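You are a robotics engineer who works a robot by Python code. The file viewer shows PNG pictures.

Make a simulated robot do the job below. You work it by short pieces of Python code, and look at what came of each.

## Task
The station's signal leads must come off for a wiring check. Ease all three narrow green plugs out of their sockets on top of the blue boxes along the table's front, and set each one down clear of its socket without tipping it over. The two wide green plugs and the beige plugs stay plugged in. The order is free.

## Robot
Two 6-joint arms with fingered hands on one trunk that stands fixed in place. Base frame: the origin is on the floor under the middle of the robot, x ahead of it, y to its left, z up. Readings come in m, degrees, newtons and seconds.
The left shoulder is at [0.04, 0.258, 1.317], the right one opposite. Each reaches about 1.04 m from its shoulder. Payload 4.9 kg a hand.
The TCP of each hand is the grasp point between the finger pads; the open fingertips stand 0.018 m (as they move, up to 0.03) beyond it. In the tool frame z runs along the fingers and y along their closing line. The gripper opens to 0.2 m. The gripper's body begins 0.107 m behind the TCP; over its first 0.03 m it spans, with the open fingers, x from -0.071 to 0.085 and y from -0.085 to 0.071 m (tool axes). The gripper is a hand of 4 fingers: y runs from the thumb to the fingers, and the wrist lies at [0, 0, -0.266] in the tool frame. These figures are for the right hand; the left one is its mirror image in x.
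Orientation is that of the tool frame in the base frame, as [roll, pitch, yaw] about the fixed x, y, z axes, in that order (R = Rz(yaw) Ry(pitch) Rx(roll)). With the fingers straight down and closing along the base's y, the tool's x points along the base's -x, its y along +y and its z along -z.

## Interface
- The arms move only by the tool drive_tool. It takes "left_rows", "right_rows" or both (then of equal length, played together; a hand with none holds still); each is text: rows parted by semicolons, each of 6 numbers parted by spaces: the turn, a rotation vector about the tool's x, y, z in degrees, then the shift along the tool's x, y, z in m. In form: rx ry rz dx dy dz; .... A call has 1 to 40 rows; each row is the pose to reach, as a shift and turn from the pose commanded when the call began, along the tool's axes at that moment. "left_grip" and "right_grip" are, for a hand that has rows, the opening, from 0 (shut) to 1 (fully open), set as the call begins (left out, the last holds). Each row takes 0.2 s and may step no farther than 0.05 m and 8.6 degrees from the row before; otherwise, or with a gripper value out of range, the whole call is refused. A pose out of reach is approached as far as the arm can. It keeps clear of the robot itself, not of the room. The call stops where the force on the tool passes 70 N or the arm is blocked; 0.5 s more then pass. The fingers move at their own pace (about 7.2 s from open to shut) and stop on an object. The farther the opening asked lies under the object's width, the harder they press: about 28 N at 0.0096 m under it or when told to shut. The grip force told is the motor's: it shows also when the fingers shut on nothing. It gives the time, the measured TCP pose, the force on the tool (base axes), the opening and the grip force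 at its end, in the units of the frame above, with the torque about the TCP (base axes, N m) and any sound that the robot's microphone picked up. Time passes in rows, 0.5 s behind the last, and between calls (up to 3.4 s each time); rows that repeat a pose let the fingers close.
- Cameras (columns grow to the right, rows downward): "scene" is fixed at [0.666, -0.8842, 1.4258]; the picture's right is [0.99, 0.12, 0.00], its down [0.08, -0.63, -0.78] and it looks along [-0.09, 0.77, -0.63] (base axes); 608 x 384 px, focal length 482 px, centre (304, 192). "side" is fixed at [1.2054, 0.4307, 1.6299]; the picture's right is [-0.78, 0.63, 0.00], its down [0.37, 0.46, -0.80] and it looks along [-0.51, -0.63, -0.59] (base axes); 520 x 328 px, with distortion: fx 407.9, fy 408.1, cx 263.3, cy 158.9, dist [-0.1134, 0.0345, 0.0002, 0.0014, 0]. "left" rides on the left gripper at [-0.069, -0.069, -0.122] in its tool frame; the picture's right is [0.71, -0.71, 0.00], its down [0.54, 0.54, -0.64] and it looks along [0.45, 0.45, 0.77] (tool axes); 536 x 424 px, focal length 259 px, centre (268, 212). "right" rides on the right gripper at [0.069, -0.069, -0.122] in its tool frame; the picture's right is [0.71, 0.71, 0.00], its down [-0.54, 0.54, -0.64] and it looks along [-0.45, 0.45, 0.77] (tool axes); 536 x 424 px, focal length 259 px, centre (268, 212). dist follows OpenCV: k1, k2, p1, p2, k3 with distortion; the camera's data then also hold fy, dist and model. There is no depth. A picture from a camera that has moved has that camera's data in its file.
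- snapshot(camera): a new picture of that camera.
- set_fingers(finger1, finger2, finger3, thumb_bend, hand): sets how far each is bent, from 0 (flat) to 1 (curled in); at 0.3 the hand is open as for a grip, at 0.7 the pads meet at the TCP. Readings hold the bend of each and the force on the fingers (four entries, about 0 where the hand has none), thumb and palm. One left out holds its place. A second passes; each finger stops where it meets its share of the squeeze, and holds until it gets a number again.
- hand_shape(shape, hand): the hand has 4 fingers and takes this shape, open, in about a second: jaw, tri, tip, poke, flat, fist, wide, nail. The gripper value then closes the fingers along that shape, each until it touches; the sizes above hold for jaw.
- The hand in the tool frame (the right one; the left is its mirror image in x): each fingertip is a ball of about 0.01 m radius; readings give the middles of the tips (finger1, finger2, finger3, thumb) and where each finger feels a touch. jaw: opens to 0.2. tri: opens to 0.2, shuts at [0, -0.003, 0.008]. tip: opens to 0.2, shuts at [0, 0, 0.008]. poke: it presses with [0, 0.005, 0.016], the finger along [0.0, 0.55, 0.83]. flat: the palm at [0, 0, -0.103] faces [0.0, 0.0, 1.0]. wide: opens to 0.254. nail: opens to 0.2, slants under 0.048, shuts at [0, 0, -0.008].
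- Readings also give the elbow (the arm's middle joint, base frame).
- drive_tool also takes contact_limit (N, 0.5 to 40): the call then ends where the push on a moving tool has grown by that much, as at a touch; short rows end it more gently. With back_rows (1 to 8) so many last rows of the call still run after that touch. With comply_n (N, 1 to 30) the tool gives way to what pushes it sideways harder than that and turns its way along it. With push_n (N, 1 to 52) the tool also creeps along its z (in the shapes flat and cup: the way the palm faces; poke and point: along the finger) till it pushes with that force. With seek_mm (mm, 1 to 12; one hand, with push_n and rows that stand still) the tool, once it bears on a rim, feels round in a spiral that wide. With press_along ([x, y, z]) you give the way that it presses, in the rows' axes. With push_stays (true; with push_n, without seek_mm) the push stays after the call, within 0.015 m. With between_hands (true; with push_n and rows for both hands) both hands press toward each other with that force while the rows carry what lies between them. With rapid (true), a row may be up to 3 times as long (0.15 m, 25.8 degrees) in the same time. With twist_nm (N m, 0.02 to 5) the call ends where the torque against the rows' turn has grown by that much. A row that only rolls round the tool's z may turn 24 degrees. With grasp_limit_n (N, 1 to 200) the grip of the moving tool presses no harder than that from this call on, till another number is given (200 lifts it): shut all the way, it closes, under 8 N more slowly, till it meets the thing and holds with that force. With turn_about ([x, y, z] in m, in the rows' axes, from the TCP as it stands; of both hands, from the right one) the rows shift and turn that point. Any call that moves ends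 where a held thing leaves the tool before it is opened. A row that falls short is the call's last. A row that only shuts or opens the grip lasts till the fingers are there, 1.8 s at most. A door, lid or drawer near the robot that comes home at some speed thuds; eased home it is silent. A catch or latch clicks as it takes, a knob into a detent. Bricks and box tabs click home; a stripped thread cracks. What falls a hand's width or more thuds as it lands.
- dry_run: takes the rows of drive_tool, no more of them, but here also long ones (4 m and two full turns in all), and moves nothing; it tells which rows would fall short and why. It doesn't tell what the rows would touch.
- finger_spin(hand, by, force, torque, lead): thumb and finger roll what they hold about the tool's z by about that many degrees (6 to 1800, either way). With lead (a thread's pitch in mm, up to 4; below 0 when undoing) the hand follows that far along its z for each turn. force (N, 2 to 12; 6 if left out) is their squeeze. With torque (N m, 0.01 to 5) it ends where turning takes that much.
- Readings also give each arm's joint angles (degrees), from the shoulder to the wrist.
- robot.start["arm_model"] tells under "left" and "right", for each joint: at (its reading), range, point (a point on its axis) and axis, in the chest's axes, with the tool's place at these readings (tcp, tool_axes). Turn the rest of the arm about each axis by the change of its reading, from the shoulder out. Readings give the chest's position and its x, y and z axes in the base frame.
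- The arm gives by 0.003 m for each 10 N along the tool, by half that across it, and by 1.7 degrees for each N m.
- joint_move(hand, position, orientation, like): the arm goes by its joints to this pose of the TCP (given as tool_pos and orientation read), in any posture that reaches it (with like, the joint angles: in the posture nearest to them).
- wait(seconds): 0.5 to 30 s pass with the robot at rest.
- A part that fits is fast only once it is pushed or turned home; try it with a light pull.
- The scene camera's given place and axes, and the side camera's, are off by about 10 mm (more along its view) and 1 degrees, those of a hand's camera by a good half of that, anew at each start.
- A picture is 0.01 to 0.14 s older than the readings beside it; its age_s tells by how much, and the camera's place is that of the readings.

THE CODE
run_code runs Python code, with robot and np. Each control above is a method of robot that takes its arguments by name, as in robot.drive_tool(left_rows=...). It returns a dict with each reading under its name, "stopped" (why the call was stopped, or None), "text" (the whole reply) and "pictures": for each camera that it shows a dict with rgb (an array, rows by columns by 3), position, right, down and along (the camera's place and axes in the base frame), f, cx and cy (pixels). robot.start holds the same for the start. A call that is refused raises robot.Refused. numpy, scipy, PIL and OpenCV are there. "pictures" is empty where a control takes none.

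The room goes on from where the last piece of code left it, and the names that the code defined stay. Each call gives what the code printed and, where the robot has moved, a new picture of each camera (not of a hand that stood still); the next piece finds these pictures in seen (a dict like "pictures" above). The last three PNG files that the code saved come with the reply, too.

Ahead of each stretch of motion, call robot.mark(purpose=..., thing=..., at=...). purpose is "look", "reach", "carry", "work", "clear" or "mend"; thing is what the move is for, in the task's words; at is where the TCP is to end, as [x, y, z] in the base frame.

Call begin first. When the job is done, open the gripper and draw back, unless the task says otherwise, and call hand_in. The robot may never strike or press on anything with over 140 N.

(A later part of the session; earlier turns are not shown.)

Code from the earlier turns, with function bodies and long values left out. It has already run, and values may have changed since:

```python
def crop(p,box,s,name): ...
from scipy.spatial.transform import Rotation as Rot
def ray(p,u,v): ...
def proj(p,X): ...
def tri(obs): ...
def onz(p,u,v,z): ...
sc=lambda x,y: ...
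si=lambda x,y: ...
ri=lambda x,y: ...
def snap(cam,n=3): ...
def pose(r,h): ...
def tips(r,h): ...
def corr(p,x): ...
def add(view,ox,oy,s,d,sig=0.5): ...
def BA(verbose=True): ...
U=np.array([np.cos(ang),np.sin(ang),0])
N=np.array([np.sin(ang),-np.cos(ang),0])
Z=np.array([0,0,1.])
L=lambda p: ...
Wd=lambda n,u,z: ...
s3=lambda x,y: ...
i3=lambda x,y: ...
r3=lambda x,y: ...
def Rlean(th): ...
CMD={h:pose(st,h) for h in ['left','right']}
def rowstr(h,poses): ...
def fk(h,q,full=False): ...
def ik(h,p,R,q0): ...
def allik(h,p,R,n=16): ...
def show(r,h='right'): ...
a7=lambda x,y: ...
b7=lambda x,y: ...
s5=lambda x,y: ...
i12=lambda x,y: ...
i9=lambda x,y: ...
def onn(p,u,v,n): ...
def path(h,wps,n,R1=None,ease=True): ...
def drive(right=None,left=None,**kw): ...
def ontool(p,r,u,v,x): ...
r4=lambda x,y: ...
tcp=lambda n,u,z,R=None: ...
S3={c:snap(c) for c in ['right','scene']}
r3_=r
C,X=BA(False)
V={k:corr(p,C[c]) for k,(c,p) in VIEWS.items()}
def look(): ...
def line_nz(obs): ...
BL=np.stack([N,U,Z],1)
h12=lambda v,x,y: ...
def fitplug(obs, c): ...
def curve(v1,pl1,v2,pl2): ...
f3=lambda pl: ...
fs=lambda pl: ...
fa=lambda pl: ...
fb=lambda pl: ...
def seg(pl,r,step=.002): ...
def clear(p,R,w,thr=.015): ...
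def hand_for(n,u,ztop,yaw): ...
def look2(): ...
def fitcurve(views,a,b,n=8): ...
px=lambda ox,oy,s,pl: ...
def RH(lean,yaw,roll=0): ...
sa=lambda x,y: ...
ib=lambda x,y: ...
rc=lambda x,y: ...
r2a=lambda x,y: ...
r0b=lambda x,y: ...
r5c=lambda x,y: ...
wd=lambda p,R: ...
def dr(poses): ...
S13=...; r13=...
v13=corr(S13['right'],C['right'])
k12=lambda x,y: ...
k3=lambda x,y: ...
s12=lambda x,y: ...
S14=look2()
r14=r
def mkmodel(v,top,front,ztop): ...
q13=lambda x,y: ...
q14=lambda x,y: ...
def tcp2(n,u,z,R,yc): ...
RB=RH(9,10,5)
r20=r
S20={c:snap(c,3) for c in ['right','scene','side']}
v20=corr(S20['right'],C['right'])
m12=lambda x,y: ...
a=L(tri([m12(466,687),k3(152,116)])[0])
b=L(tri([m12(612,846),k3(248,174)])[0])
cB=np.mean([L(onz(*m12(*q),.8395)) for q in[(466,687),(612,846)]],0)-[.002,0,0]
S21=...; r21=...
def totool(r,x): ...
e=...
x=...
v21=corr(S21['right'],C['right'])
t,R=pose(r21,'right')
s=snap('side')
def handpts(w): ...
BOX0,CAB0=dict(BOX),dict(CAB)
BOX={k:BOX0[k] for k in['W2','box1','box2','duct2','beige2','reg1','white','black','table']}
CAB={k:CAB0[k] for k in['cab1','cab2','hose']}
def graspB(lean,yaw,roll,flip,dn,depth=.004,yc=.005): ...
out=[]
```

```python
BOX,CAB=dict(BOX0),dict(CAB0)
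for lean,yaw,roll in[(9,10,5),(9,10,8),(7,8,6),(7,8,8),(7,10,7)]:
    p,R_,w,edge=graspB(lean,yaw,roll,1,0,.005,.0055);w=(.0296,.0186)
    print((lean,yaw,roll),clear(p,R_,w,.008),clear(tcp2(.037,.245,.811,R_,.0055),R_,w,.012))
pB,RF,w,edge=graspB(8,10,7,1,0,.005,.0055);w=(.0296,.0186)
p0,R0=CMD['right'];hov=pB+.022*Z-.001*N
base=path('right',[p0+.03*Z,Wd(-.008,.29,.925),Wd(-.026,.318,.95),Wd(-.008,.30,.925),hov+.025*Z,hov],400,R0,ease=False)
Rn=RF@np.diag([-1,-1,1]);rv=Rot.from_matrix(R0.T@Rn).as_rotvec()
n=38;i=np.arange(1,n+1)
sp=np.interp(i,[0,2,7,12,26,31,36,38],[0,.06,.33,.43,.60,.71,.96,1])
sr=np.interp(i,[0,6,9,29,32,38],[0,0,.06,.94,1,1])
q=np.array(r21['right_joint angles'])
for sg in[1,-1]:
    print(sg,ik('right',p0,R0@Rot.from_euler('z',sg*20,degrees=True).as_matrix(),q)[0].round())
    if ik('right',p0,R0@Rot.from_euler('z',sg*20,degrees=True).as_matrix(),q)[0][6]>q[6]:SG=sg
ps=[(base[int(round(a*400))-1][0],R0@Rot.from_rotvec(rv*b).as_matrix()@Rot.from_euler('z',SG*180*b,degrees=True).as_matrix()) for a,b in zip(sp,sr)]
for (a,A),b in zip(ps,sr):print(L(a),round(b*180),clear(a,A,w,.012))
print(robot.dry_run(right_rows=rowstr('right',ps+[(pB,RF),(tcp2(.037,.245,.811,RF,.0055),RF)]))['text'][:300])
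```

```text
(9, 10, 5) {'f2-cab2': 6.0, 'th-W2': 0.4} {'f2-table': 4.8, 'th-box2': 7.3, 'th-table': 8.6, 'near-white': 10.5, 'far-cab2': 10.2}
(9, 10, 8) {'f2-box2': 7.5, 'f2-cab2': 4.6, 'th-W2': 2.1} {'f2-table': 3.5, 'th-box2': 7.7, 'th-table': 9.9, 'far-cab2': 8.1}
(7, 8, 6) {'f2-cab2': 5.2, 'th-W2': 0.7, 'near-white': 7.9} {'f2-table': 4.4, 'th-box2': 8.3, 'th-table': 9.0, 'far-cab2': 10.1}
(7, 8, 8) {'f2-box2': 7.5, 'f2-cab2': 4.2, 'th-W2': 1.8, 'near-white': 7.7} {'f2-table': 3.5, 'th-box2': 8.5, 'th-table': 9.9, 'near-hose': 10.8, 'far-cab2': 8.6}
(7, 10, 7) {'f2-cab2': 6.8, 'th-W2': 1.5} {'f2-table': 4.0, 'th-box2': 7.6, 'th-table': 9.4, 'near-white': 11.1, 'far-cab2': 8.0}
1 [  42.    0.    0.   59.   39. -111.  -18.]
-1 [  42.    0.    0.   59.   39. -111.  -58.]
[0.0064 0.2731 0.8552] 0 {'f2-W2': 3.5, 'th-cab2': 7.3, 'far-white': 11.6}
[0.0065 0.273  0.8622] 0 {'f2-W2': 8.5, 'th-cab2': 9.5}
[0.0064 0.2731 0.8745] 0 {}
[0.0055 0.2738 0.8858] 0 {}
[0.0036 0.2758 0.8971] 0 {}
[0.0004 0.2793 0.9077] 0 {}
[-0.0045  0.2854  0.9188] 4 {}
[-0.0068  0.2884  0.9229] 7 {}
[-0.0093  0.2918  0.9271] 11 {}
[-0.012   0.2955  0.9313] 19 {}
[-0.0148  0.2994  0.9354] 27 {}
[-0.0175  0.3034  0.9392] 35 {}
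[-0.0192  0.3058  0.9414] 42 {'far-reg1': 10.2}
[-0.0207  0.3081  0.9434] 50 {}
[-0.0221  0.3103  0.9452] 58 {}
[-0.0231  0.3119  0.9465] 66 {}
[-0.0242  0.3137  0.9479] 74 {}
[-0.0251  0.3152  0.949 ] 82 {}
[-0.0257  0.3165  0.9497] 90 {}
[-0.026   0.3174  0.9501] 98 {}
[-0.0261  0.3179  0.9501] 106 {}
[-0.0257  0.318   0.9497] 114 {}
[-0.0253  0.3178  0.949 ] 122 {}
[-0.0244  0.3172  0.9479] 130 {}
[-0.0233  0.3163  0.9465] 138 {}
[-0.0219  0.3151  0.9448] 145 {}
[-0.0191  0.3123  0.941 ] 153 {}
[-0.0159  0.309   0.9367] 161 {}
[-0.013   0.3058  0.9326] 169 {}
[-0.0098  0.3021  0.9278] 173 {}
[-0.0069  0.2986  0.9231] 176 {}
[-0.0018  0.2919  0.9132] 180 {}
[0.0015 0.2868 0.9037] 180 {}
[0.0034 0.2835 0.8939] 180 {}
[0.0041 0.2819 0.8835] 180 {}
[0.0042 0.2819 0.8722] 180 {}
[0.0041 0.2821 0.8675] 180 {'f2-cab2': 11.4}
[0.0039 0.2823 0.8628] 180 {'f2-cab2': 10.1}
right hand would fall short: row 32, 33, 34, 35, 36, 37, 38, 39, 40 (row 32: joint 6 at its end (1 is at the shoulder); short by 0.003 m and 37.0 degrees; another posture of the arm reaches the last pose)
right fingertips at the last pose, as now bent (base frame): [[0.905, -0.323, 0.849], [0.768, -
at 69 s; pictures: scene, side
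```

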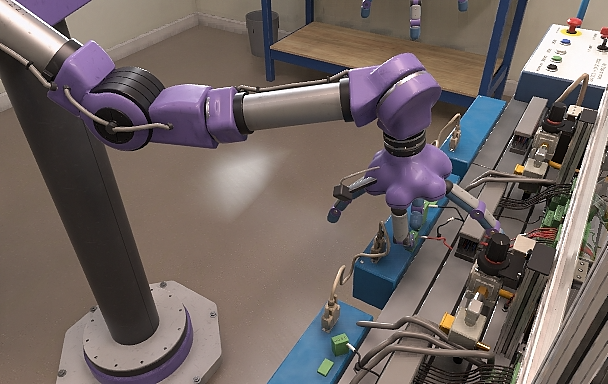

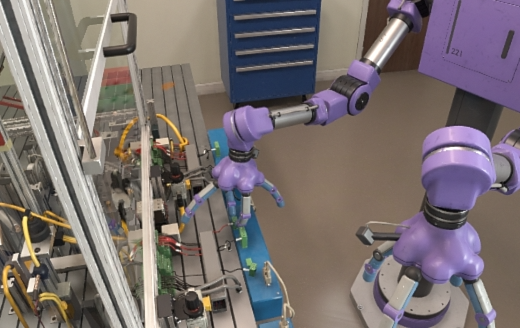

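```python
def rowstr(h,poses):
    p0,R0=CMD[h];o=[];pv=np.zeros(3)
    for p,R in poses:
        v=Rot.from_matrix(R0.T@R).as_rotvec(degrees=True);a=np.linalg.norm(v)
        if a>90:
            v2=v*(a-360)/a
            if np.linalg.norm(v2-pv)<np.linalg.norm(v-pv):v=v2
        pv=v;o.append(' '.join('%.5f'%x for x in np.r_[v,R0.T@(p-p0)]))
    return '; '.join(o)
pB,RF,_,edge=graspB(8,9,8,1,0,.005,.0055);hov=pB+.022*Z-.001*N-.0005*U
base=path('right',[p0+.03*Z,Wd(-.008,.29,.925),Wd(-.028,.32,.95),Wd(-.008,.30,.925),hov+.025*Z,hov],400,R0,ease=False)
Rn=RF@np.diag([-1,-1,1]);rv=Rot.from_matrix(R0.T@Rn).as_rotvec()
ps=[(base[int(round(a*400))-1][0],R0@Rot.from_rotvec(rv*b).as_matrix()@Rot.from_euler('z',SG*180*b,degrees=True).as_matrix()) for a,b in zip(sp,sr)]
print([clear(a,A,w,.008) for a,A in ps[2:]])
d=robot.dry_run(right_rows=rowstr('right',ps+[(pB,RF),(tcp2(.037,.245,.811,RF,.0055),RF)]))['text'];print(d[:300])
if 'every row' in d:
    robot.mark(purpose='mend',thing='narrow green plug with the red lead',at=hov.tolist())
    r=drive(ps);r22=r;print(r['right_fingertips'])
    S22={c:snap(c,3) for c in ['right','scene','side']}
    crop(S22['right'],(0,0,536,424),3,'a.png')
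    crop(S22['right'],(225,120,315,215),12,'b.png')
    crop(S22['scene'],(360,170,470,270),11,'c.png')
```

```text
[{}, {}, {}, {}, {}, {}, {}, {}, {}, {}, {}, {}, {}, {}, {}, {}, {}, {}, {}, {}, {}, {}, {}, {}, {}, {}, {}, {}, {}, {}, {}, {}, {}, {}, {}, {}]
every row is in reach
right fingertips at the last pose, as now bent (base frame): [[0.904, -0.326, 0.849], [0.768, -0.311, 0.808], [0.642, -0.243, 0.81], [0.781, -0.266, 0.815]]
t 77.2 stop None L [0.0052 0.2808 0.8636] rot [  7.1  13.9 171.9] F(n,u,z) [ 0.6 -0.1  0.7] w 0.1263 gf 0.0 [0.0, 0.0, 0.0, 0.0, 0.0, 0.0]
   tips [[0.0108, 0.2541, 0.8515], [0.0036, 0.3004, 0.8579]] q [43.3, 0.7, 0.0, 59.5, 43.4, -113.7, 144.7] []
[[0.1386, 0.0, -0.0103], [0.0003, 0.0287, 0.0084], [-0.139, 0.0003, -0.0088], [0.0003, -0.0186, 0.0084]]
at 77 s; pictures: scene, right, side, a.png, b.png, c.png
```

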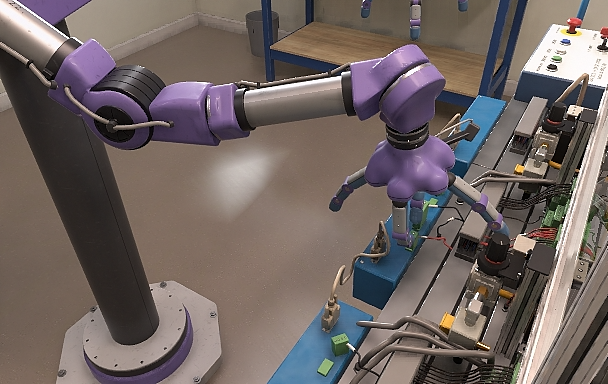

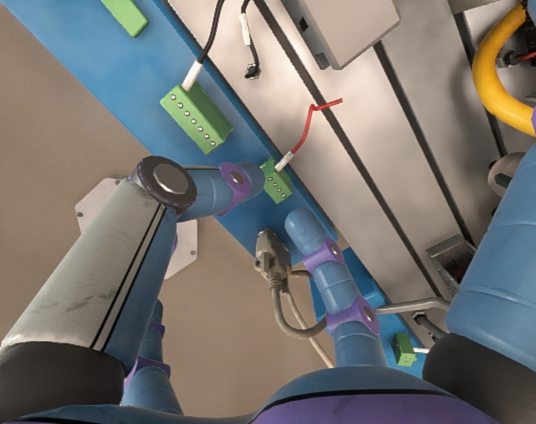

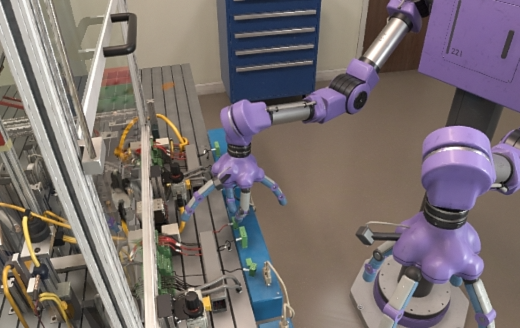

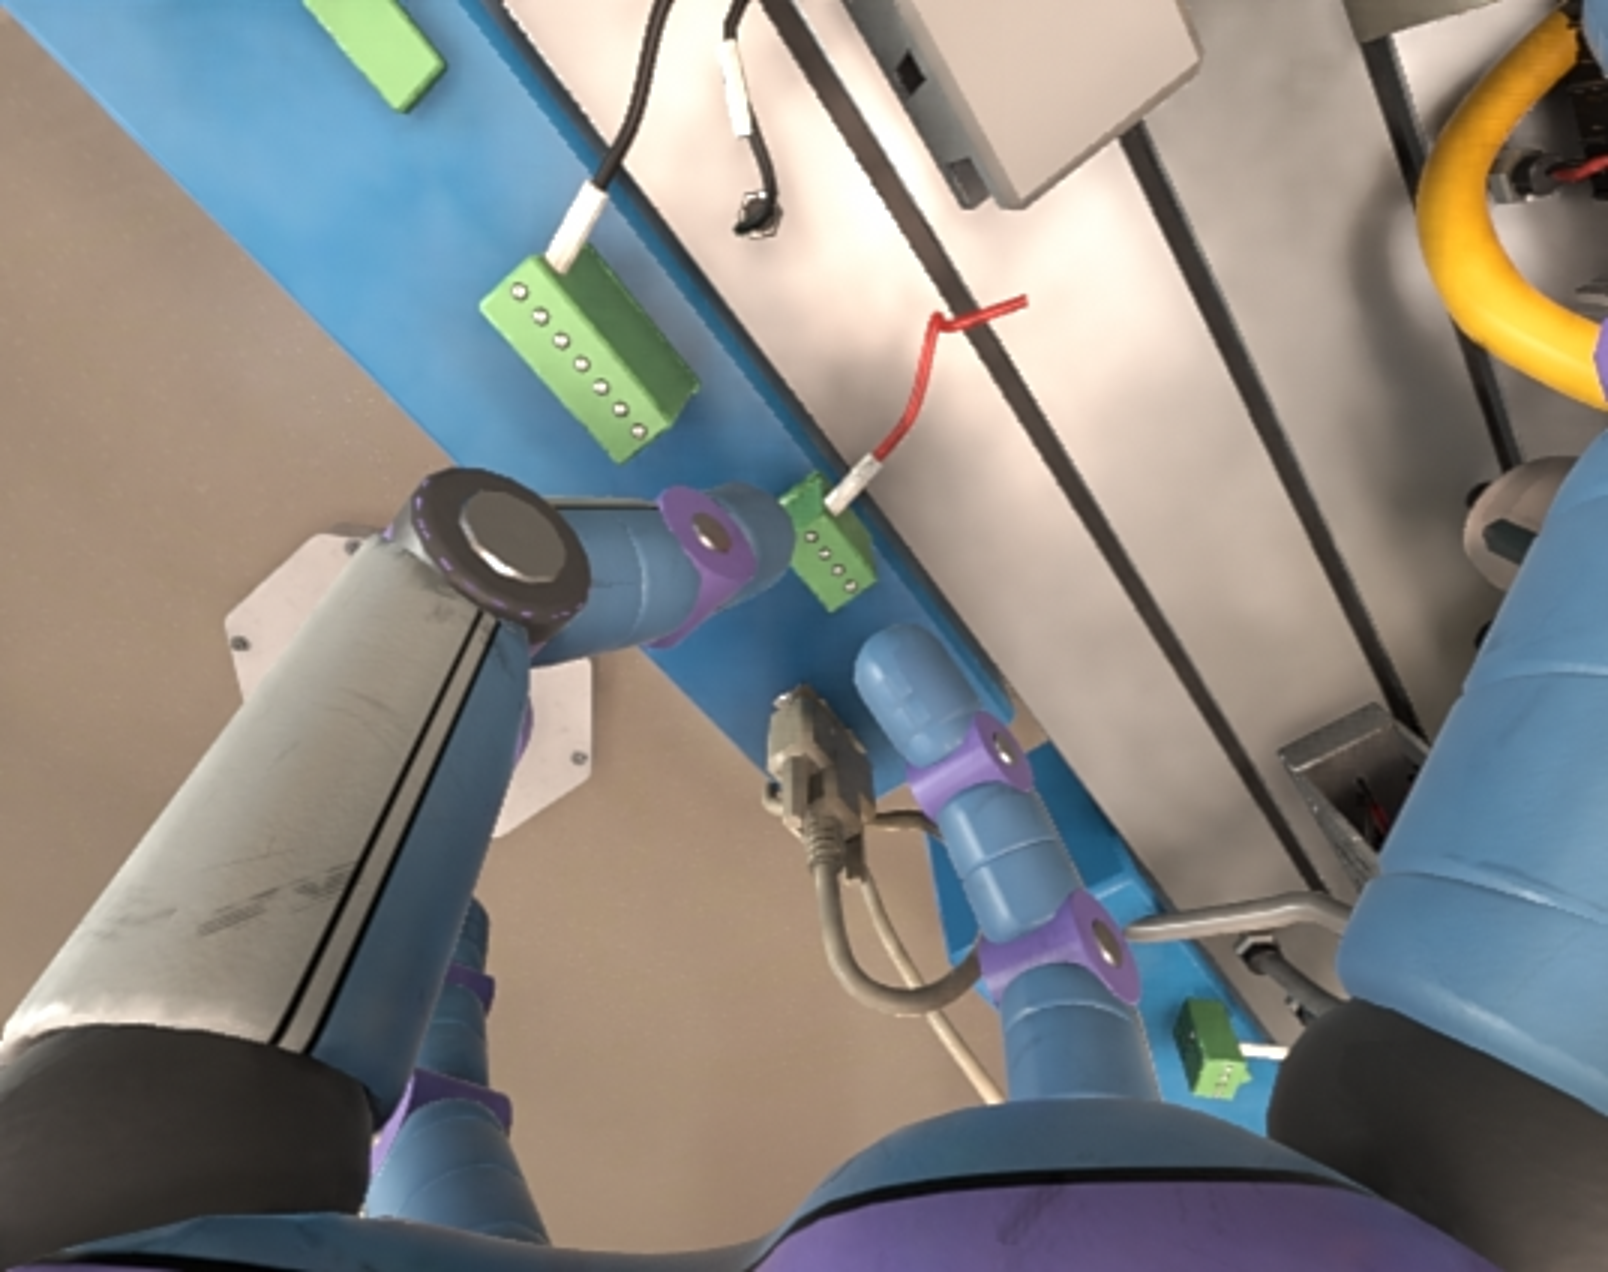

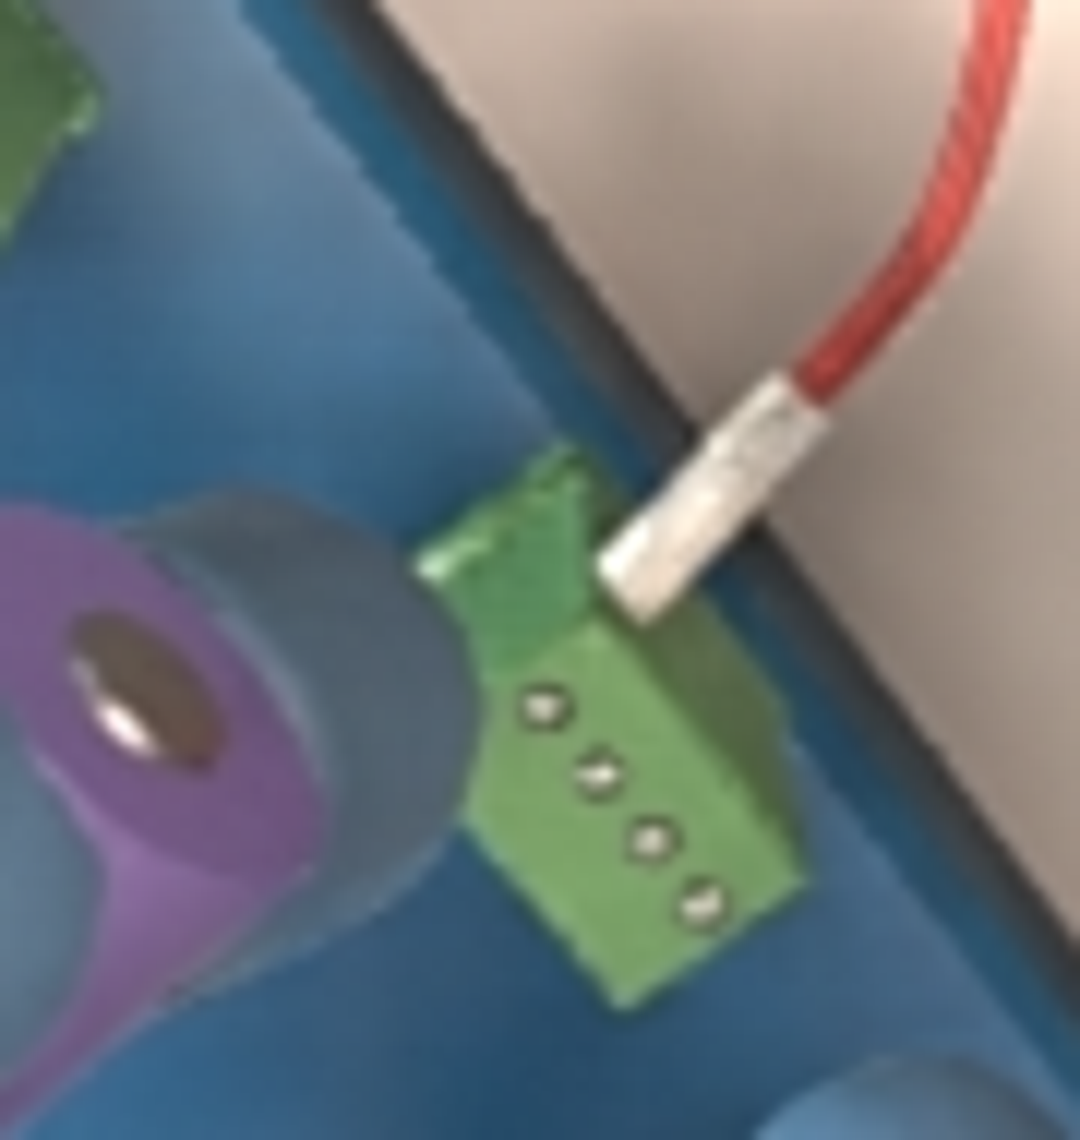

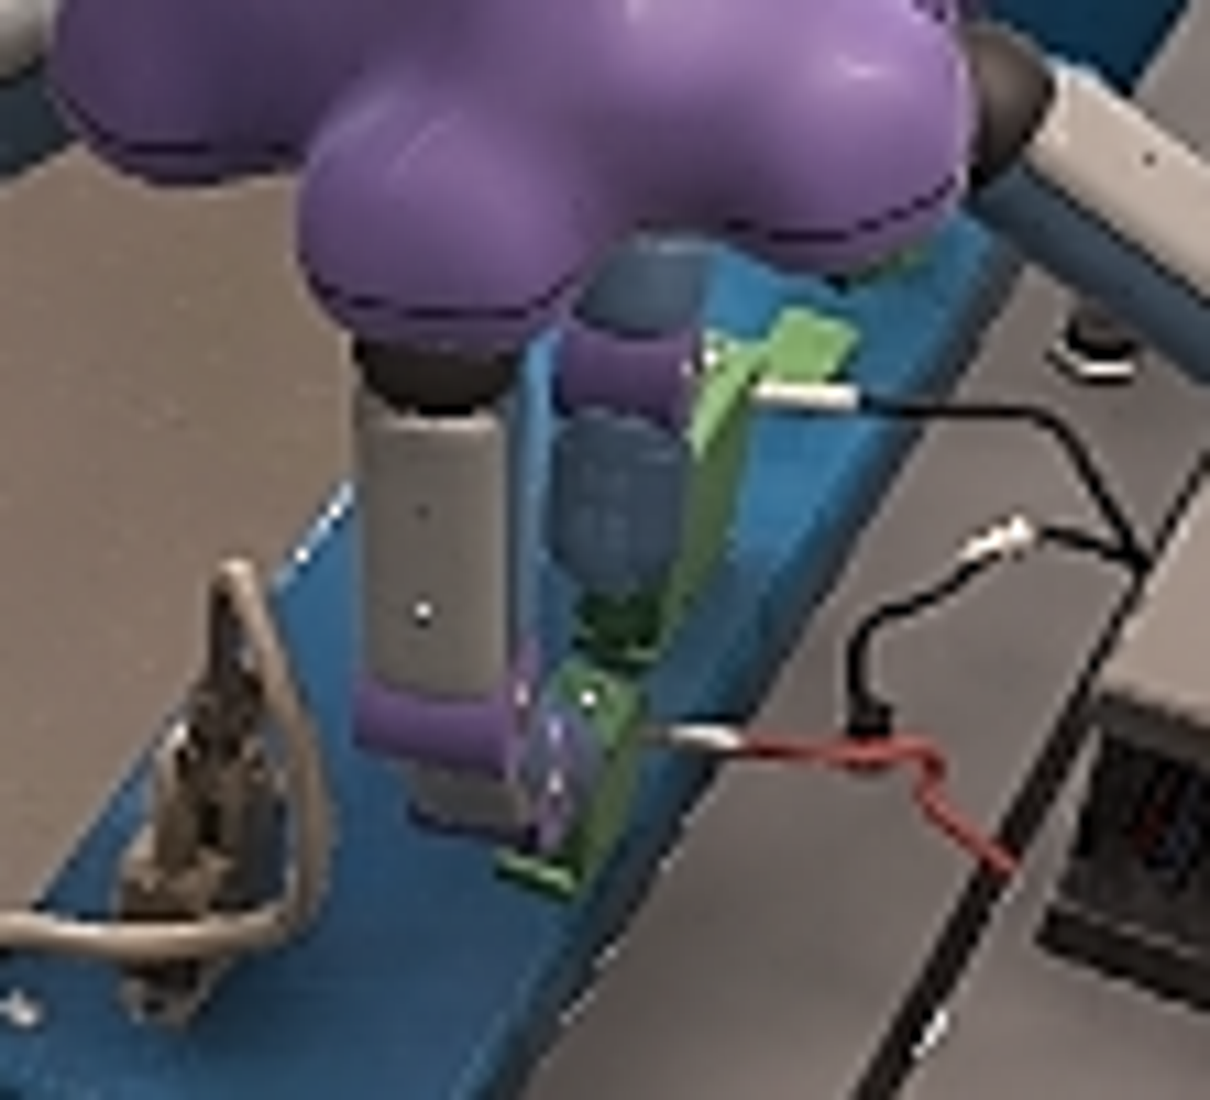

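```python
v22=corr(S22['right'],C['right']);n12=lambda x,y:(v22,225+x/12,120+y/12)
a,e1=tri([n12(702,904),m12(466,687),h12(v21,605,544)]);b,e2=tri([n12(544,707),m12(612,846),h12(v21,769,703)])
print(L(a),L(b),e1,e2);cB=(L(a)+L(b))/2-[.002,0,0];print(cB)
x,e=tri([(v22,758/3,214/3),m12(730,1020)]);print('nut',L(x),e)
x,e=tri([(v22,1027/3,300/3),h12(v21,78,948)]);print('anchor',L(x),e)
print('slot',line_nz([(v22,1100/3,535/3),(v22,800/3,55/3),(v20,400/3,235/3),(v20,600/3,430/3)]))
if np.linalg.norm(cB[:2]-[.0068,.2793])<.002:
    T=L(tips(r22,'right'));mid=(T[1]+T[3])/2
    d=np.array([cB[0]-mid[0],cB[1]+.0216-T[3][1],cB[2]-.0055-T[3][2]]);print(d)
    tp=CMD['right'][0]+BL@d
    robot.mark(purpose='reach',thing='narrow green plug with the red lead',at=tp.tolist())
    r=drive(path('right',[tp+.013*Z,tp],8,RF),contact_limit=3)
    S23=look2();r23=r
```

```text
[0.0106 0.274  0.8359] [0.0105 0.2896 0.8359] [array([-0.5, -0. ]), array([-0.3, -0.1]), array([-0.2,  0.1])] [array([-0.6,  0. ]), array([-0.2, -0.1]), array([-0.3,  0.1])]
[0.0086 0.2818 0.8359]
nut [0.0398 0.3487 0.788 ] [array([-0.2,  0. ]), array([-0.2, -0. ])]
anchor [0.0775 0.2995 0.8201] [array([0.2, 0. ]), array([ 0.2, -0. ])]
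slot (array([0.0676, 0.787 ]), array([-0.0005,  0.0005,  0.0006, -0.0006]))
at 77 s; pictures: none, as the robot has not moved
```

```python
for z in[.836,.838,.840]:
    print(z,np.mean([L(onz(*n12(*q),z)) for q in[(702,904),(544,707)]],0)-[.002,0,0],np.mean([L(onz(*h12(v21,*q),z)) for q in[(605,544),(769,703)]],0)-[.002,0,0])
print((proj(V['sc0'],tips(r22,'right'))-[360,170])*11,(proj(V['sc0'],tips(r20,'right'))-[360,170])*11)
print((proj(V['si0'],tips(r22,'right'))-[205,180])*14)
for r_,S_ in[(r20,S20),(r21,S21),(r22,S22),(r14,S14),(r13,S13),(r3_,S3)]:
    t,R=pose(r_,'right');print(totool(r_,S_['right']['position']),R.T@S_['right']['along'])
print(proj(v22,tips(r22,'right'))*3)
crop(S22['side'],(205,180,275,255),14,'a.png')
crop(S22['scene'],(385,195,445,260),16,'b.png')
crop(S22['right'],(215,150,335,260),10,'c.png')
```

```text
0.836 [0.0089 0.2816 0.836 ] [0.0083 0.2817 0.836 ]
0.838 [0.0093 0.2823 0.838 ] [0.007 0.28  0.838]
0.84 [0.0098 0.2831 0.84  ] [0.0056 0.2782 0.84  ]
[[1572.106   688.7341]
 [ 548.535   755.5048]
 [-267.3174  406.11  ]
 [ 623.9428  532.5523]] [[-308.2641  376.1743]
 [ 612.4975  428.7006]
 [1568.4028  604.4545]
 [ 539.3194  655.3948]]
[[-289.9558  523.7827]
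 [ 373.7265  413.0801]
 [1084.3814  309.5599]
 [ 453.767   545.3307]]
[ 0.0667 -0.0679 -0.122 ] [-0.4521  0.4548  0.7674]
[ 0.0681 -0.0682 -0.1229] [-0.4534  0.4526  0.7679]
[ 0.069  -0.071  -0.1217] [-0.4547  0.4519  0.7676]
[ 0.0685 -0.0684 -0.1221] [-0.4546  0.4538  0.7664]
[ 0.0672 -0.069  -0.123 ] [-0.4545  0.4557  0.7654]
[ 0.0693 -0.0659 -0.1244] [-0.4533  0.4527  0.7678]
[[1685.8612   12.6213]
 [ 904.5486  677.2126]
 [ 460.5658  932.7251]
 [ 750.3494  556.4208]]
at 77 s; pictures: a.png, b.png, c.png
```

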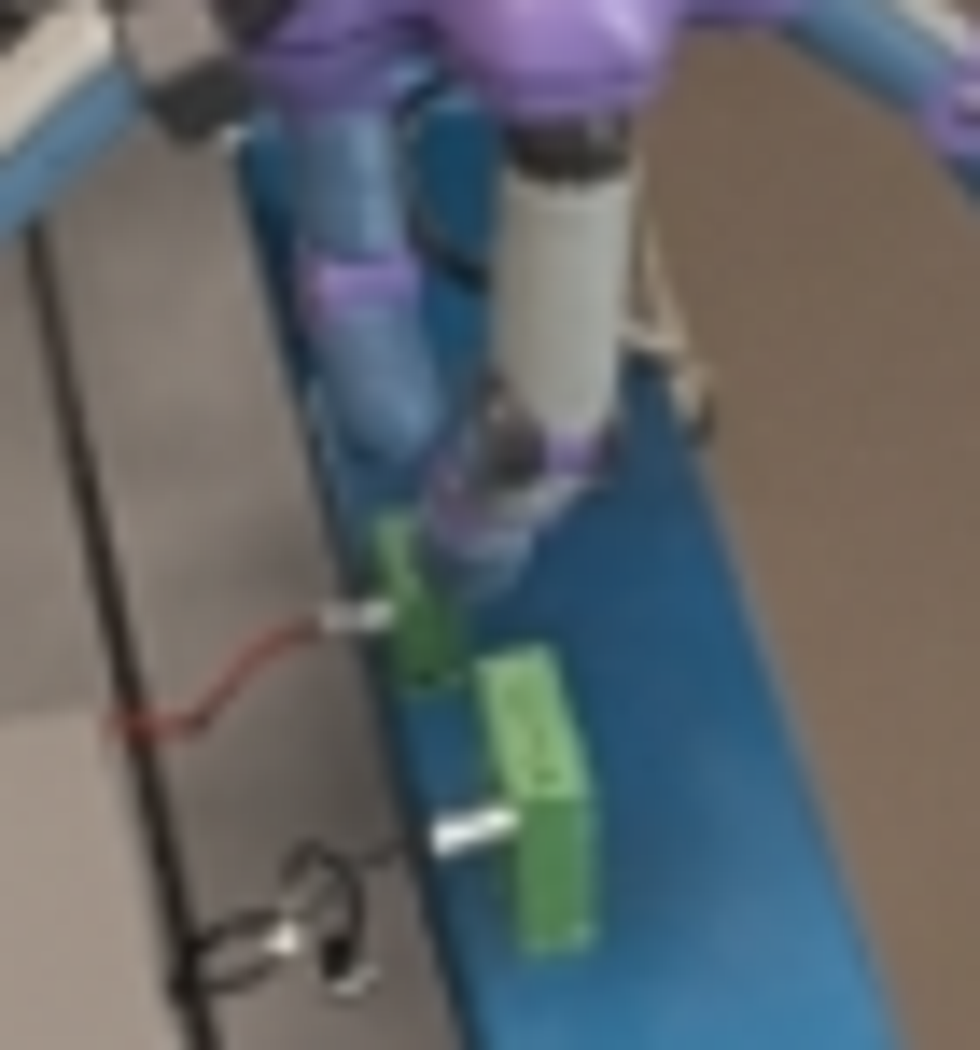

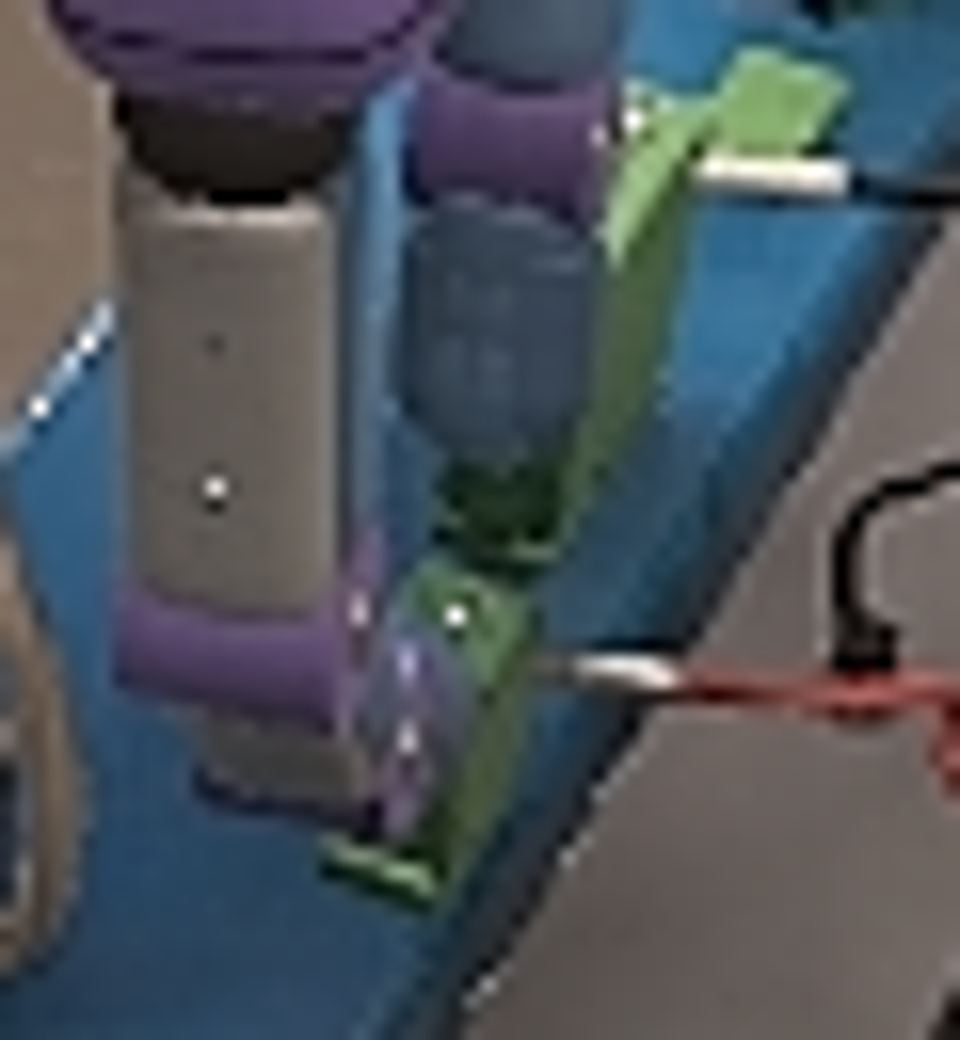

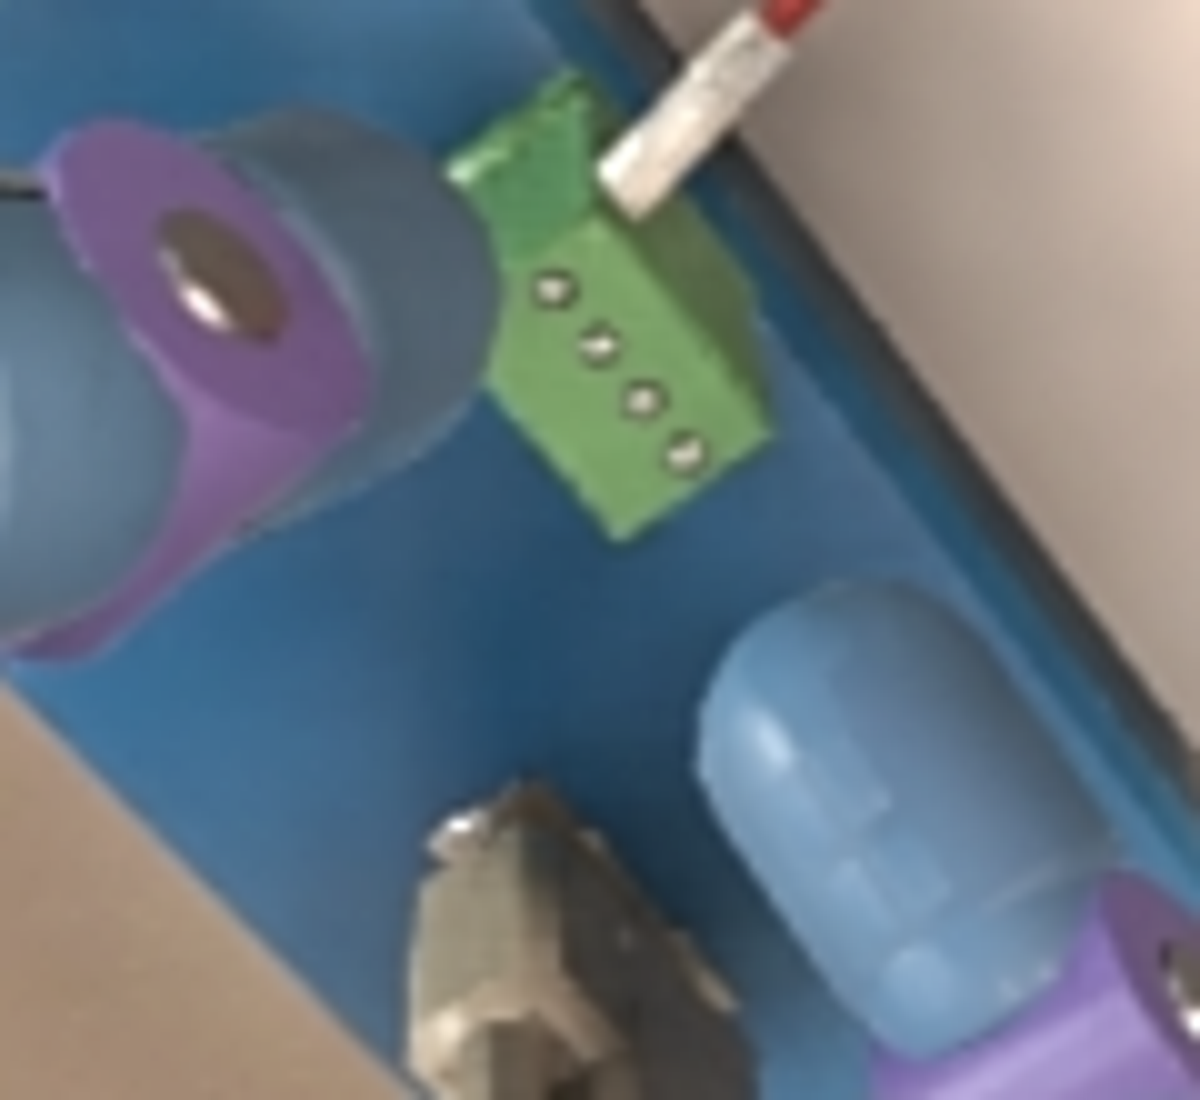

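```python
cB=np.array([.0083,.2802,.8392])
T=L(tips(r22,'right'));mid=(T[1]+T[3])/2
d=np.array([cB[0]-mid[0],cB[1]+.0214-T[3][1],cB[2]-.005-T[3][2]]);print(d)
tp=CMD['right'][0]+BL@d
robot.mark(purpose='reach',thing='narrow green plug with the red lead',at=tp.tolist())
r=drive(path('right',[tp+.013*Z+.0005*U,tp],8,RF),contact_limit=3)
S23=look2();r23=r
```

```text
[ 0.0011  0.0012 -0.0237]
t 79.1 stop None L [0.007  0.2823 0.8397] rot [  7.1  14.  171.9] F(n,u,z) [ 0.5  0.1 -0.7] w 0.1263 gf 0.1 [0.0, 0.0, 0.1, 0.0, 0.1, 0.1]
   tips [[0.0127, 0.2556, 0.8275], [0.0054, 0.3019, 0.8341]] q [43.1, 0.7, 0.0, 56.4, 41.0, -109.0, 142.0] []
scene crop origin 372 197 x12
at 79 s; pictures: scene, right, side, a.png, c.png, b.png
```

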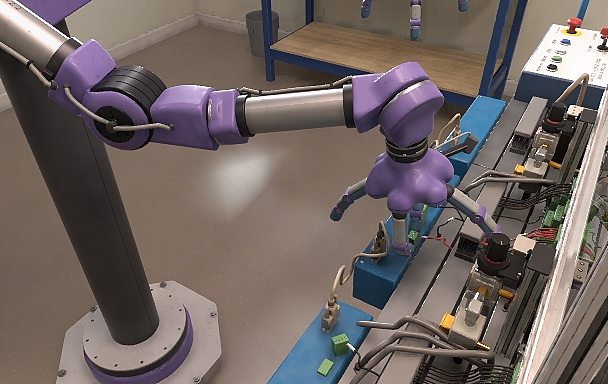

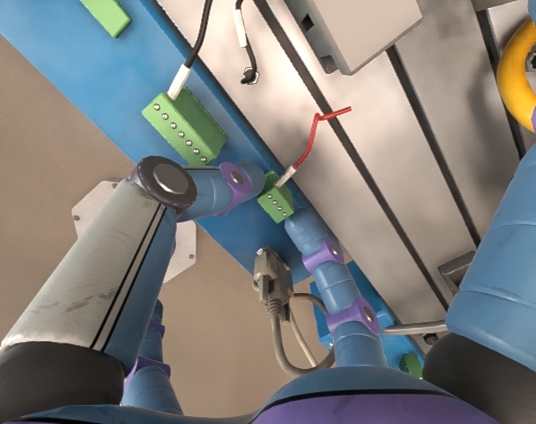

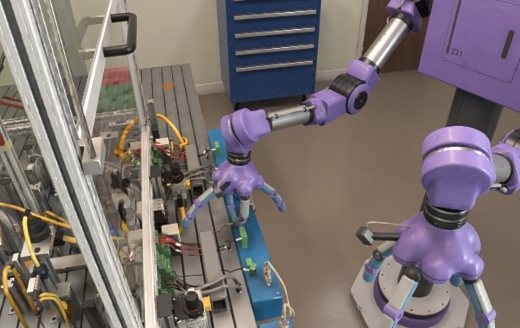

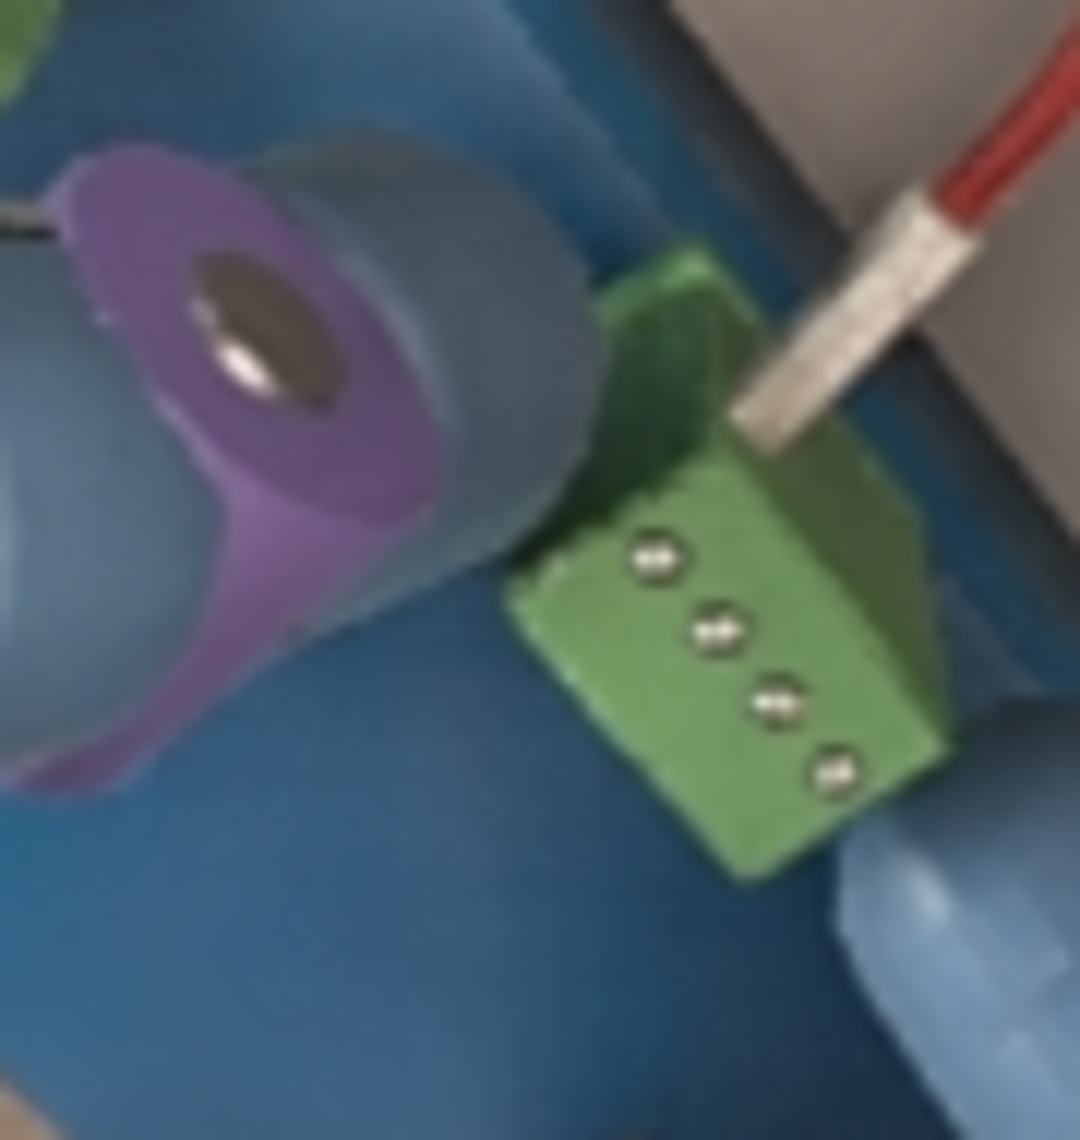

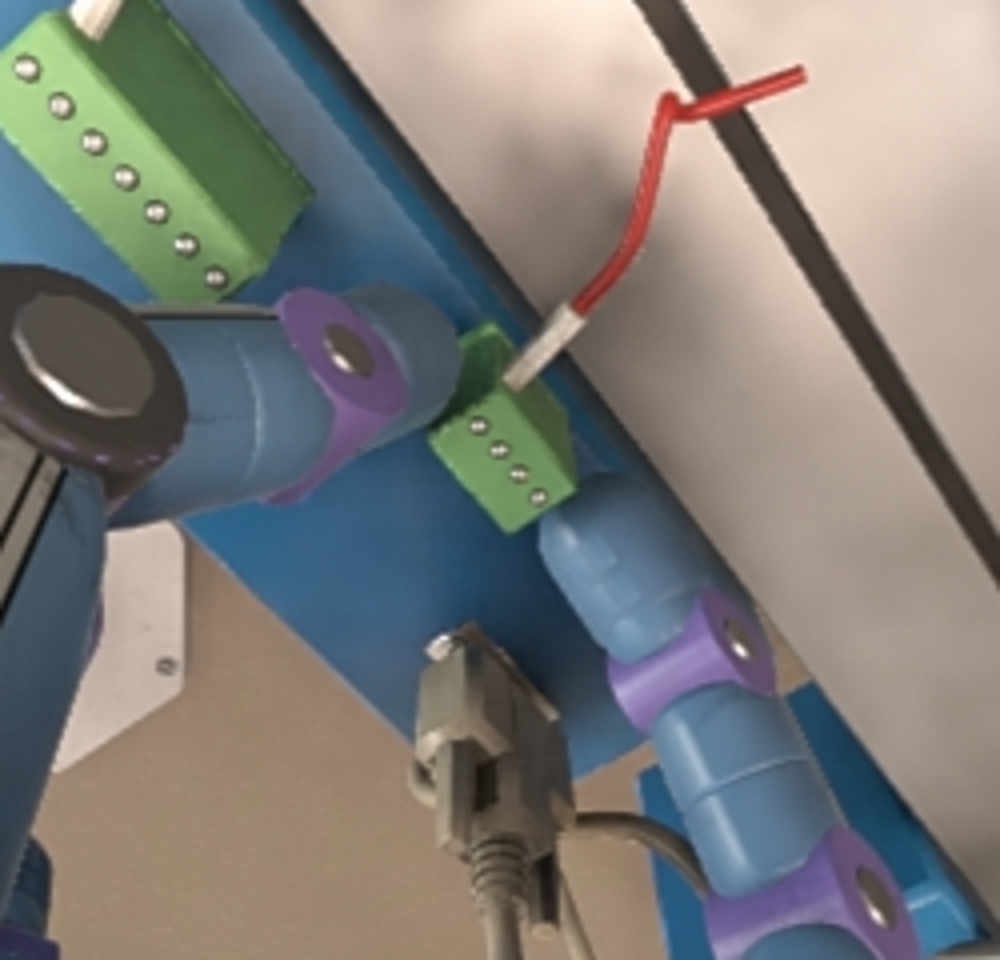

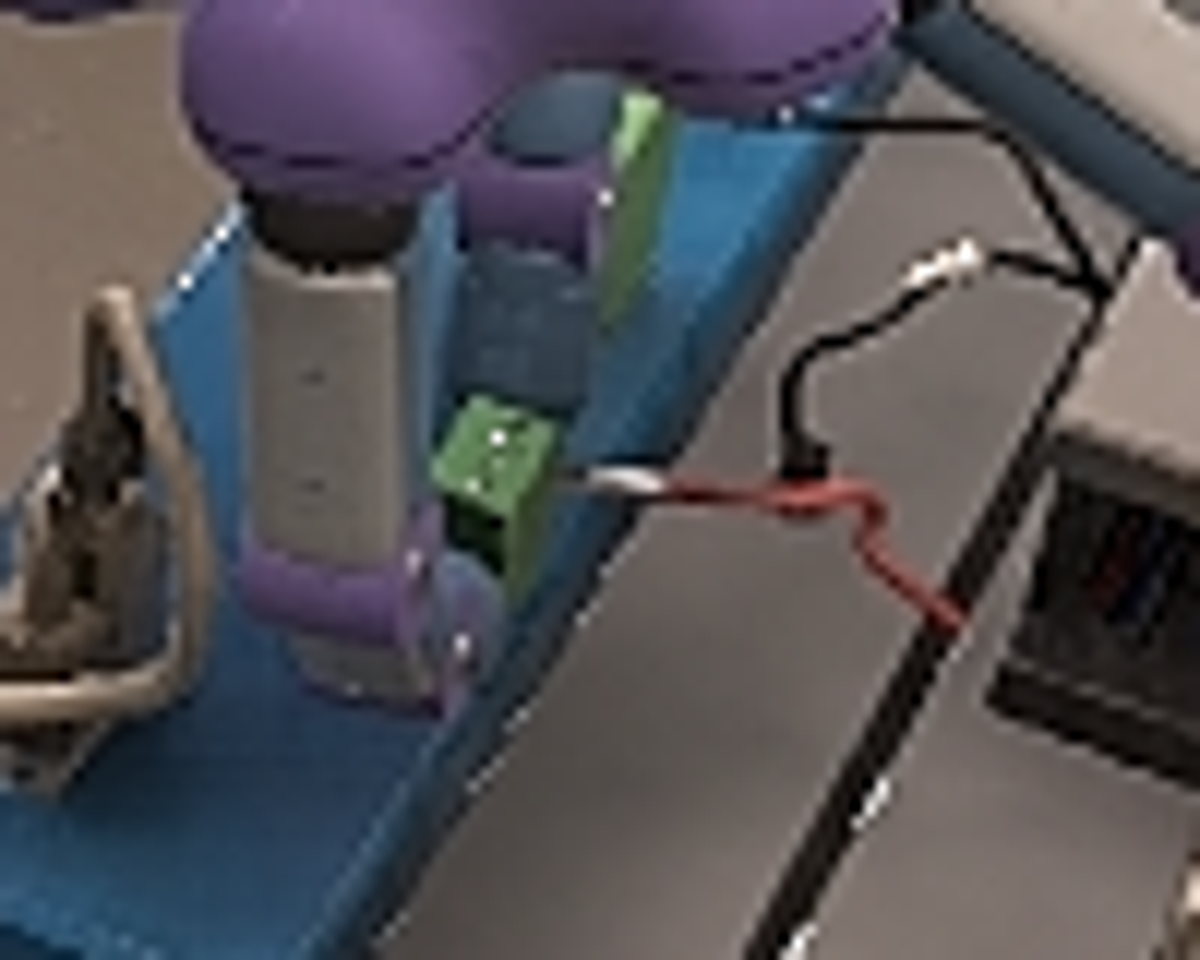

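```python
def toolcam(r,S):
    t,R=pose(r,'right');p=dict(S['right'])
    p['position']=t+R@[.0685,-.0685,-.1222]
    al=np.array([-.4540,.4540,.7667]);ri_=np.array([.7071,.7071,0]);p['along']=R@al;p['right']=R@ri_;p['down']=R@np.cross(al,ri_)
    return corr(p,C['right'])
v23=toolcam(r23,S23)
m={k:L(onz(*h12(v23,*q),.8392)) for k,q in {'s3':(657,556),'s2':(717,630),'s1':(778,702),'s0':(836,772),'tf1':(497,592),'tb1':(722,440),'tb0':(952,750),'tf0':(745,892)}.items()}
c=np.mean([m[k] for k in('tf1','tb1','tb0','tf0')],0);print(c)
m['bb1']=onn(*h12(v23,712,283),c[0]+.007);m['bb0']=onn(*h12(v23,925,555),c[0]+.007);m['fe']=L(onz(*h12(v23,950,208),.8345))
MB={k:a-c for k,a in m.items()};print({k:a.round(4).tolist() for k,a in MB.items()})
if abs(c[0]-.009)<.002:
    r=robot.set_fingers(finger1=0,finger2=.675,finger3=0,thumb_bend=.693,hand='right');show(r);print(r['right_bend'])
    S24=look2();r24=r
```

```text
[0.0109 0.2804 0.8392]
{'s3': [0.001, 0.0075, 0.0], 's2': [0.0009, 0.0024, 0.0], 's1': [0.0009, -0.0028, 0.0], 's0': [0.0009, -0.0079, 0.0], 'tf1': [-0.0066, 0.0108, 0.0], 'tb1': [0.0072, 0.0105, 0.0], 'tb0': [0.0064, -0.0104, 0.0], 'tf0': [-0.0071, -0.0109, 0.0], 'bb1': [0.007, 0.0101, -0.0233], 'bb0': [0.007, -0.0106, -0.023], 'fe': [0.0222, 0.012, -0.0047]}
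t 80.4 stop None L [0.0063 0.2811 0.8406] rot [  6.9  13.7 172. ] F(n,u,z) [-0.2 -1.4  2.8] w 0.126 gf 9.3 [0.0, 10.5, 0.1, 0.1, 8.4, 0.0]
   tips [[0.0108, 0.2611, 0.8269], [0.005, 0.2968, 0.8343]] q [43.2, 0.6, 0.0, 56.5, 40.8, -109.3, 142.3] ['left_mean force: [0.12, -0.04, 0.07]', 'right_mean force: [-0.76, 0.18, 2.0]', 'right_touch: [-, [0.0008, 0.0148, 0.012], -, [-0.001, -0.0085, 0.0065]]']
[0.1, 0.64, 0.1, 0.68]
scene crop origin 372 197 x12
at 80 s; pictures: scene, side, a.png, c.png, b.png
```

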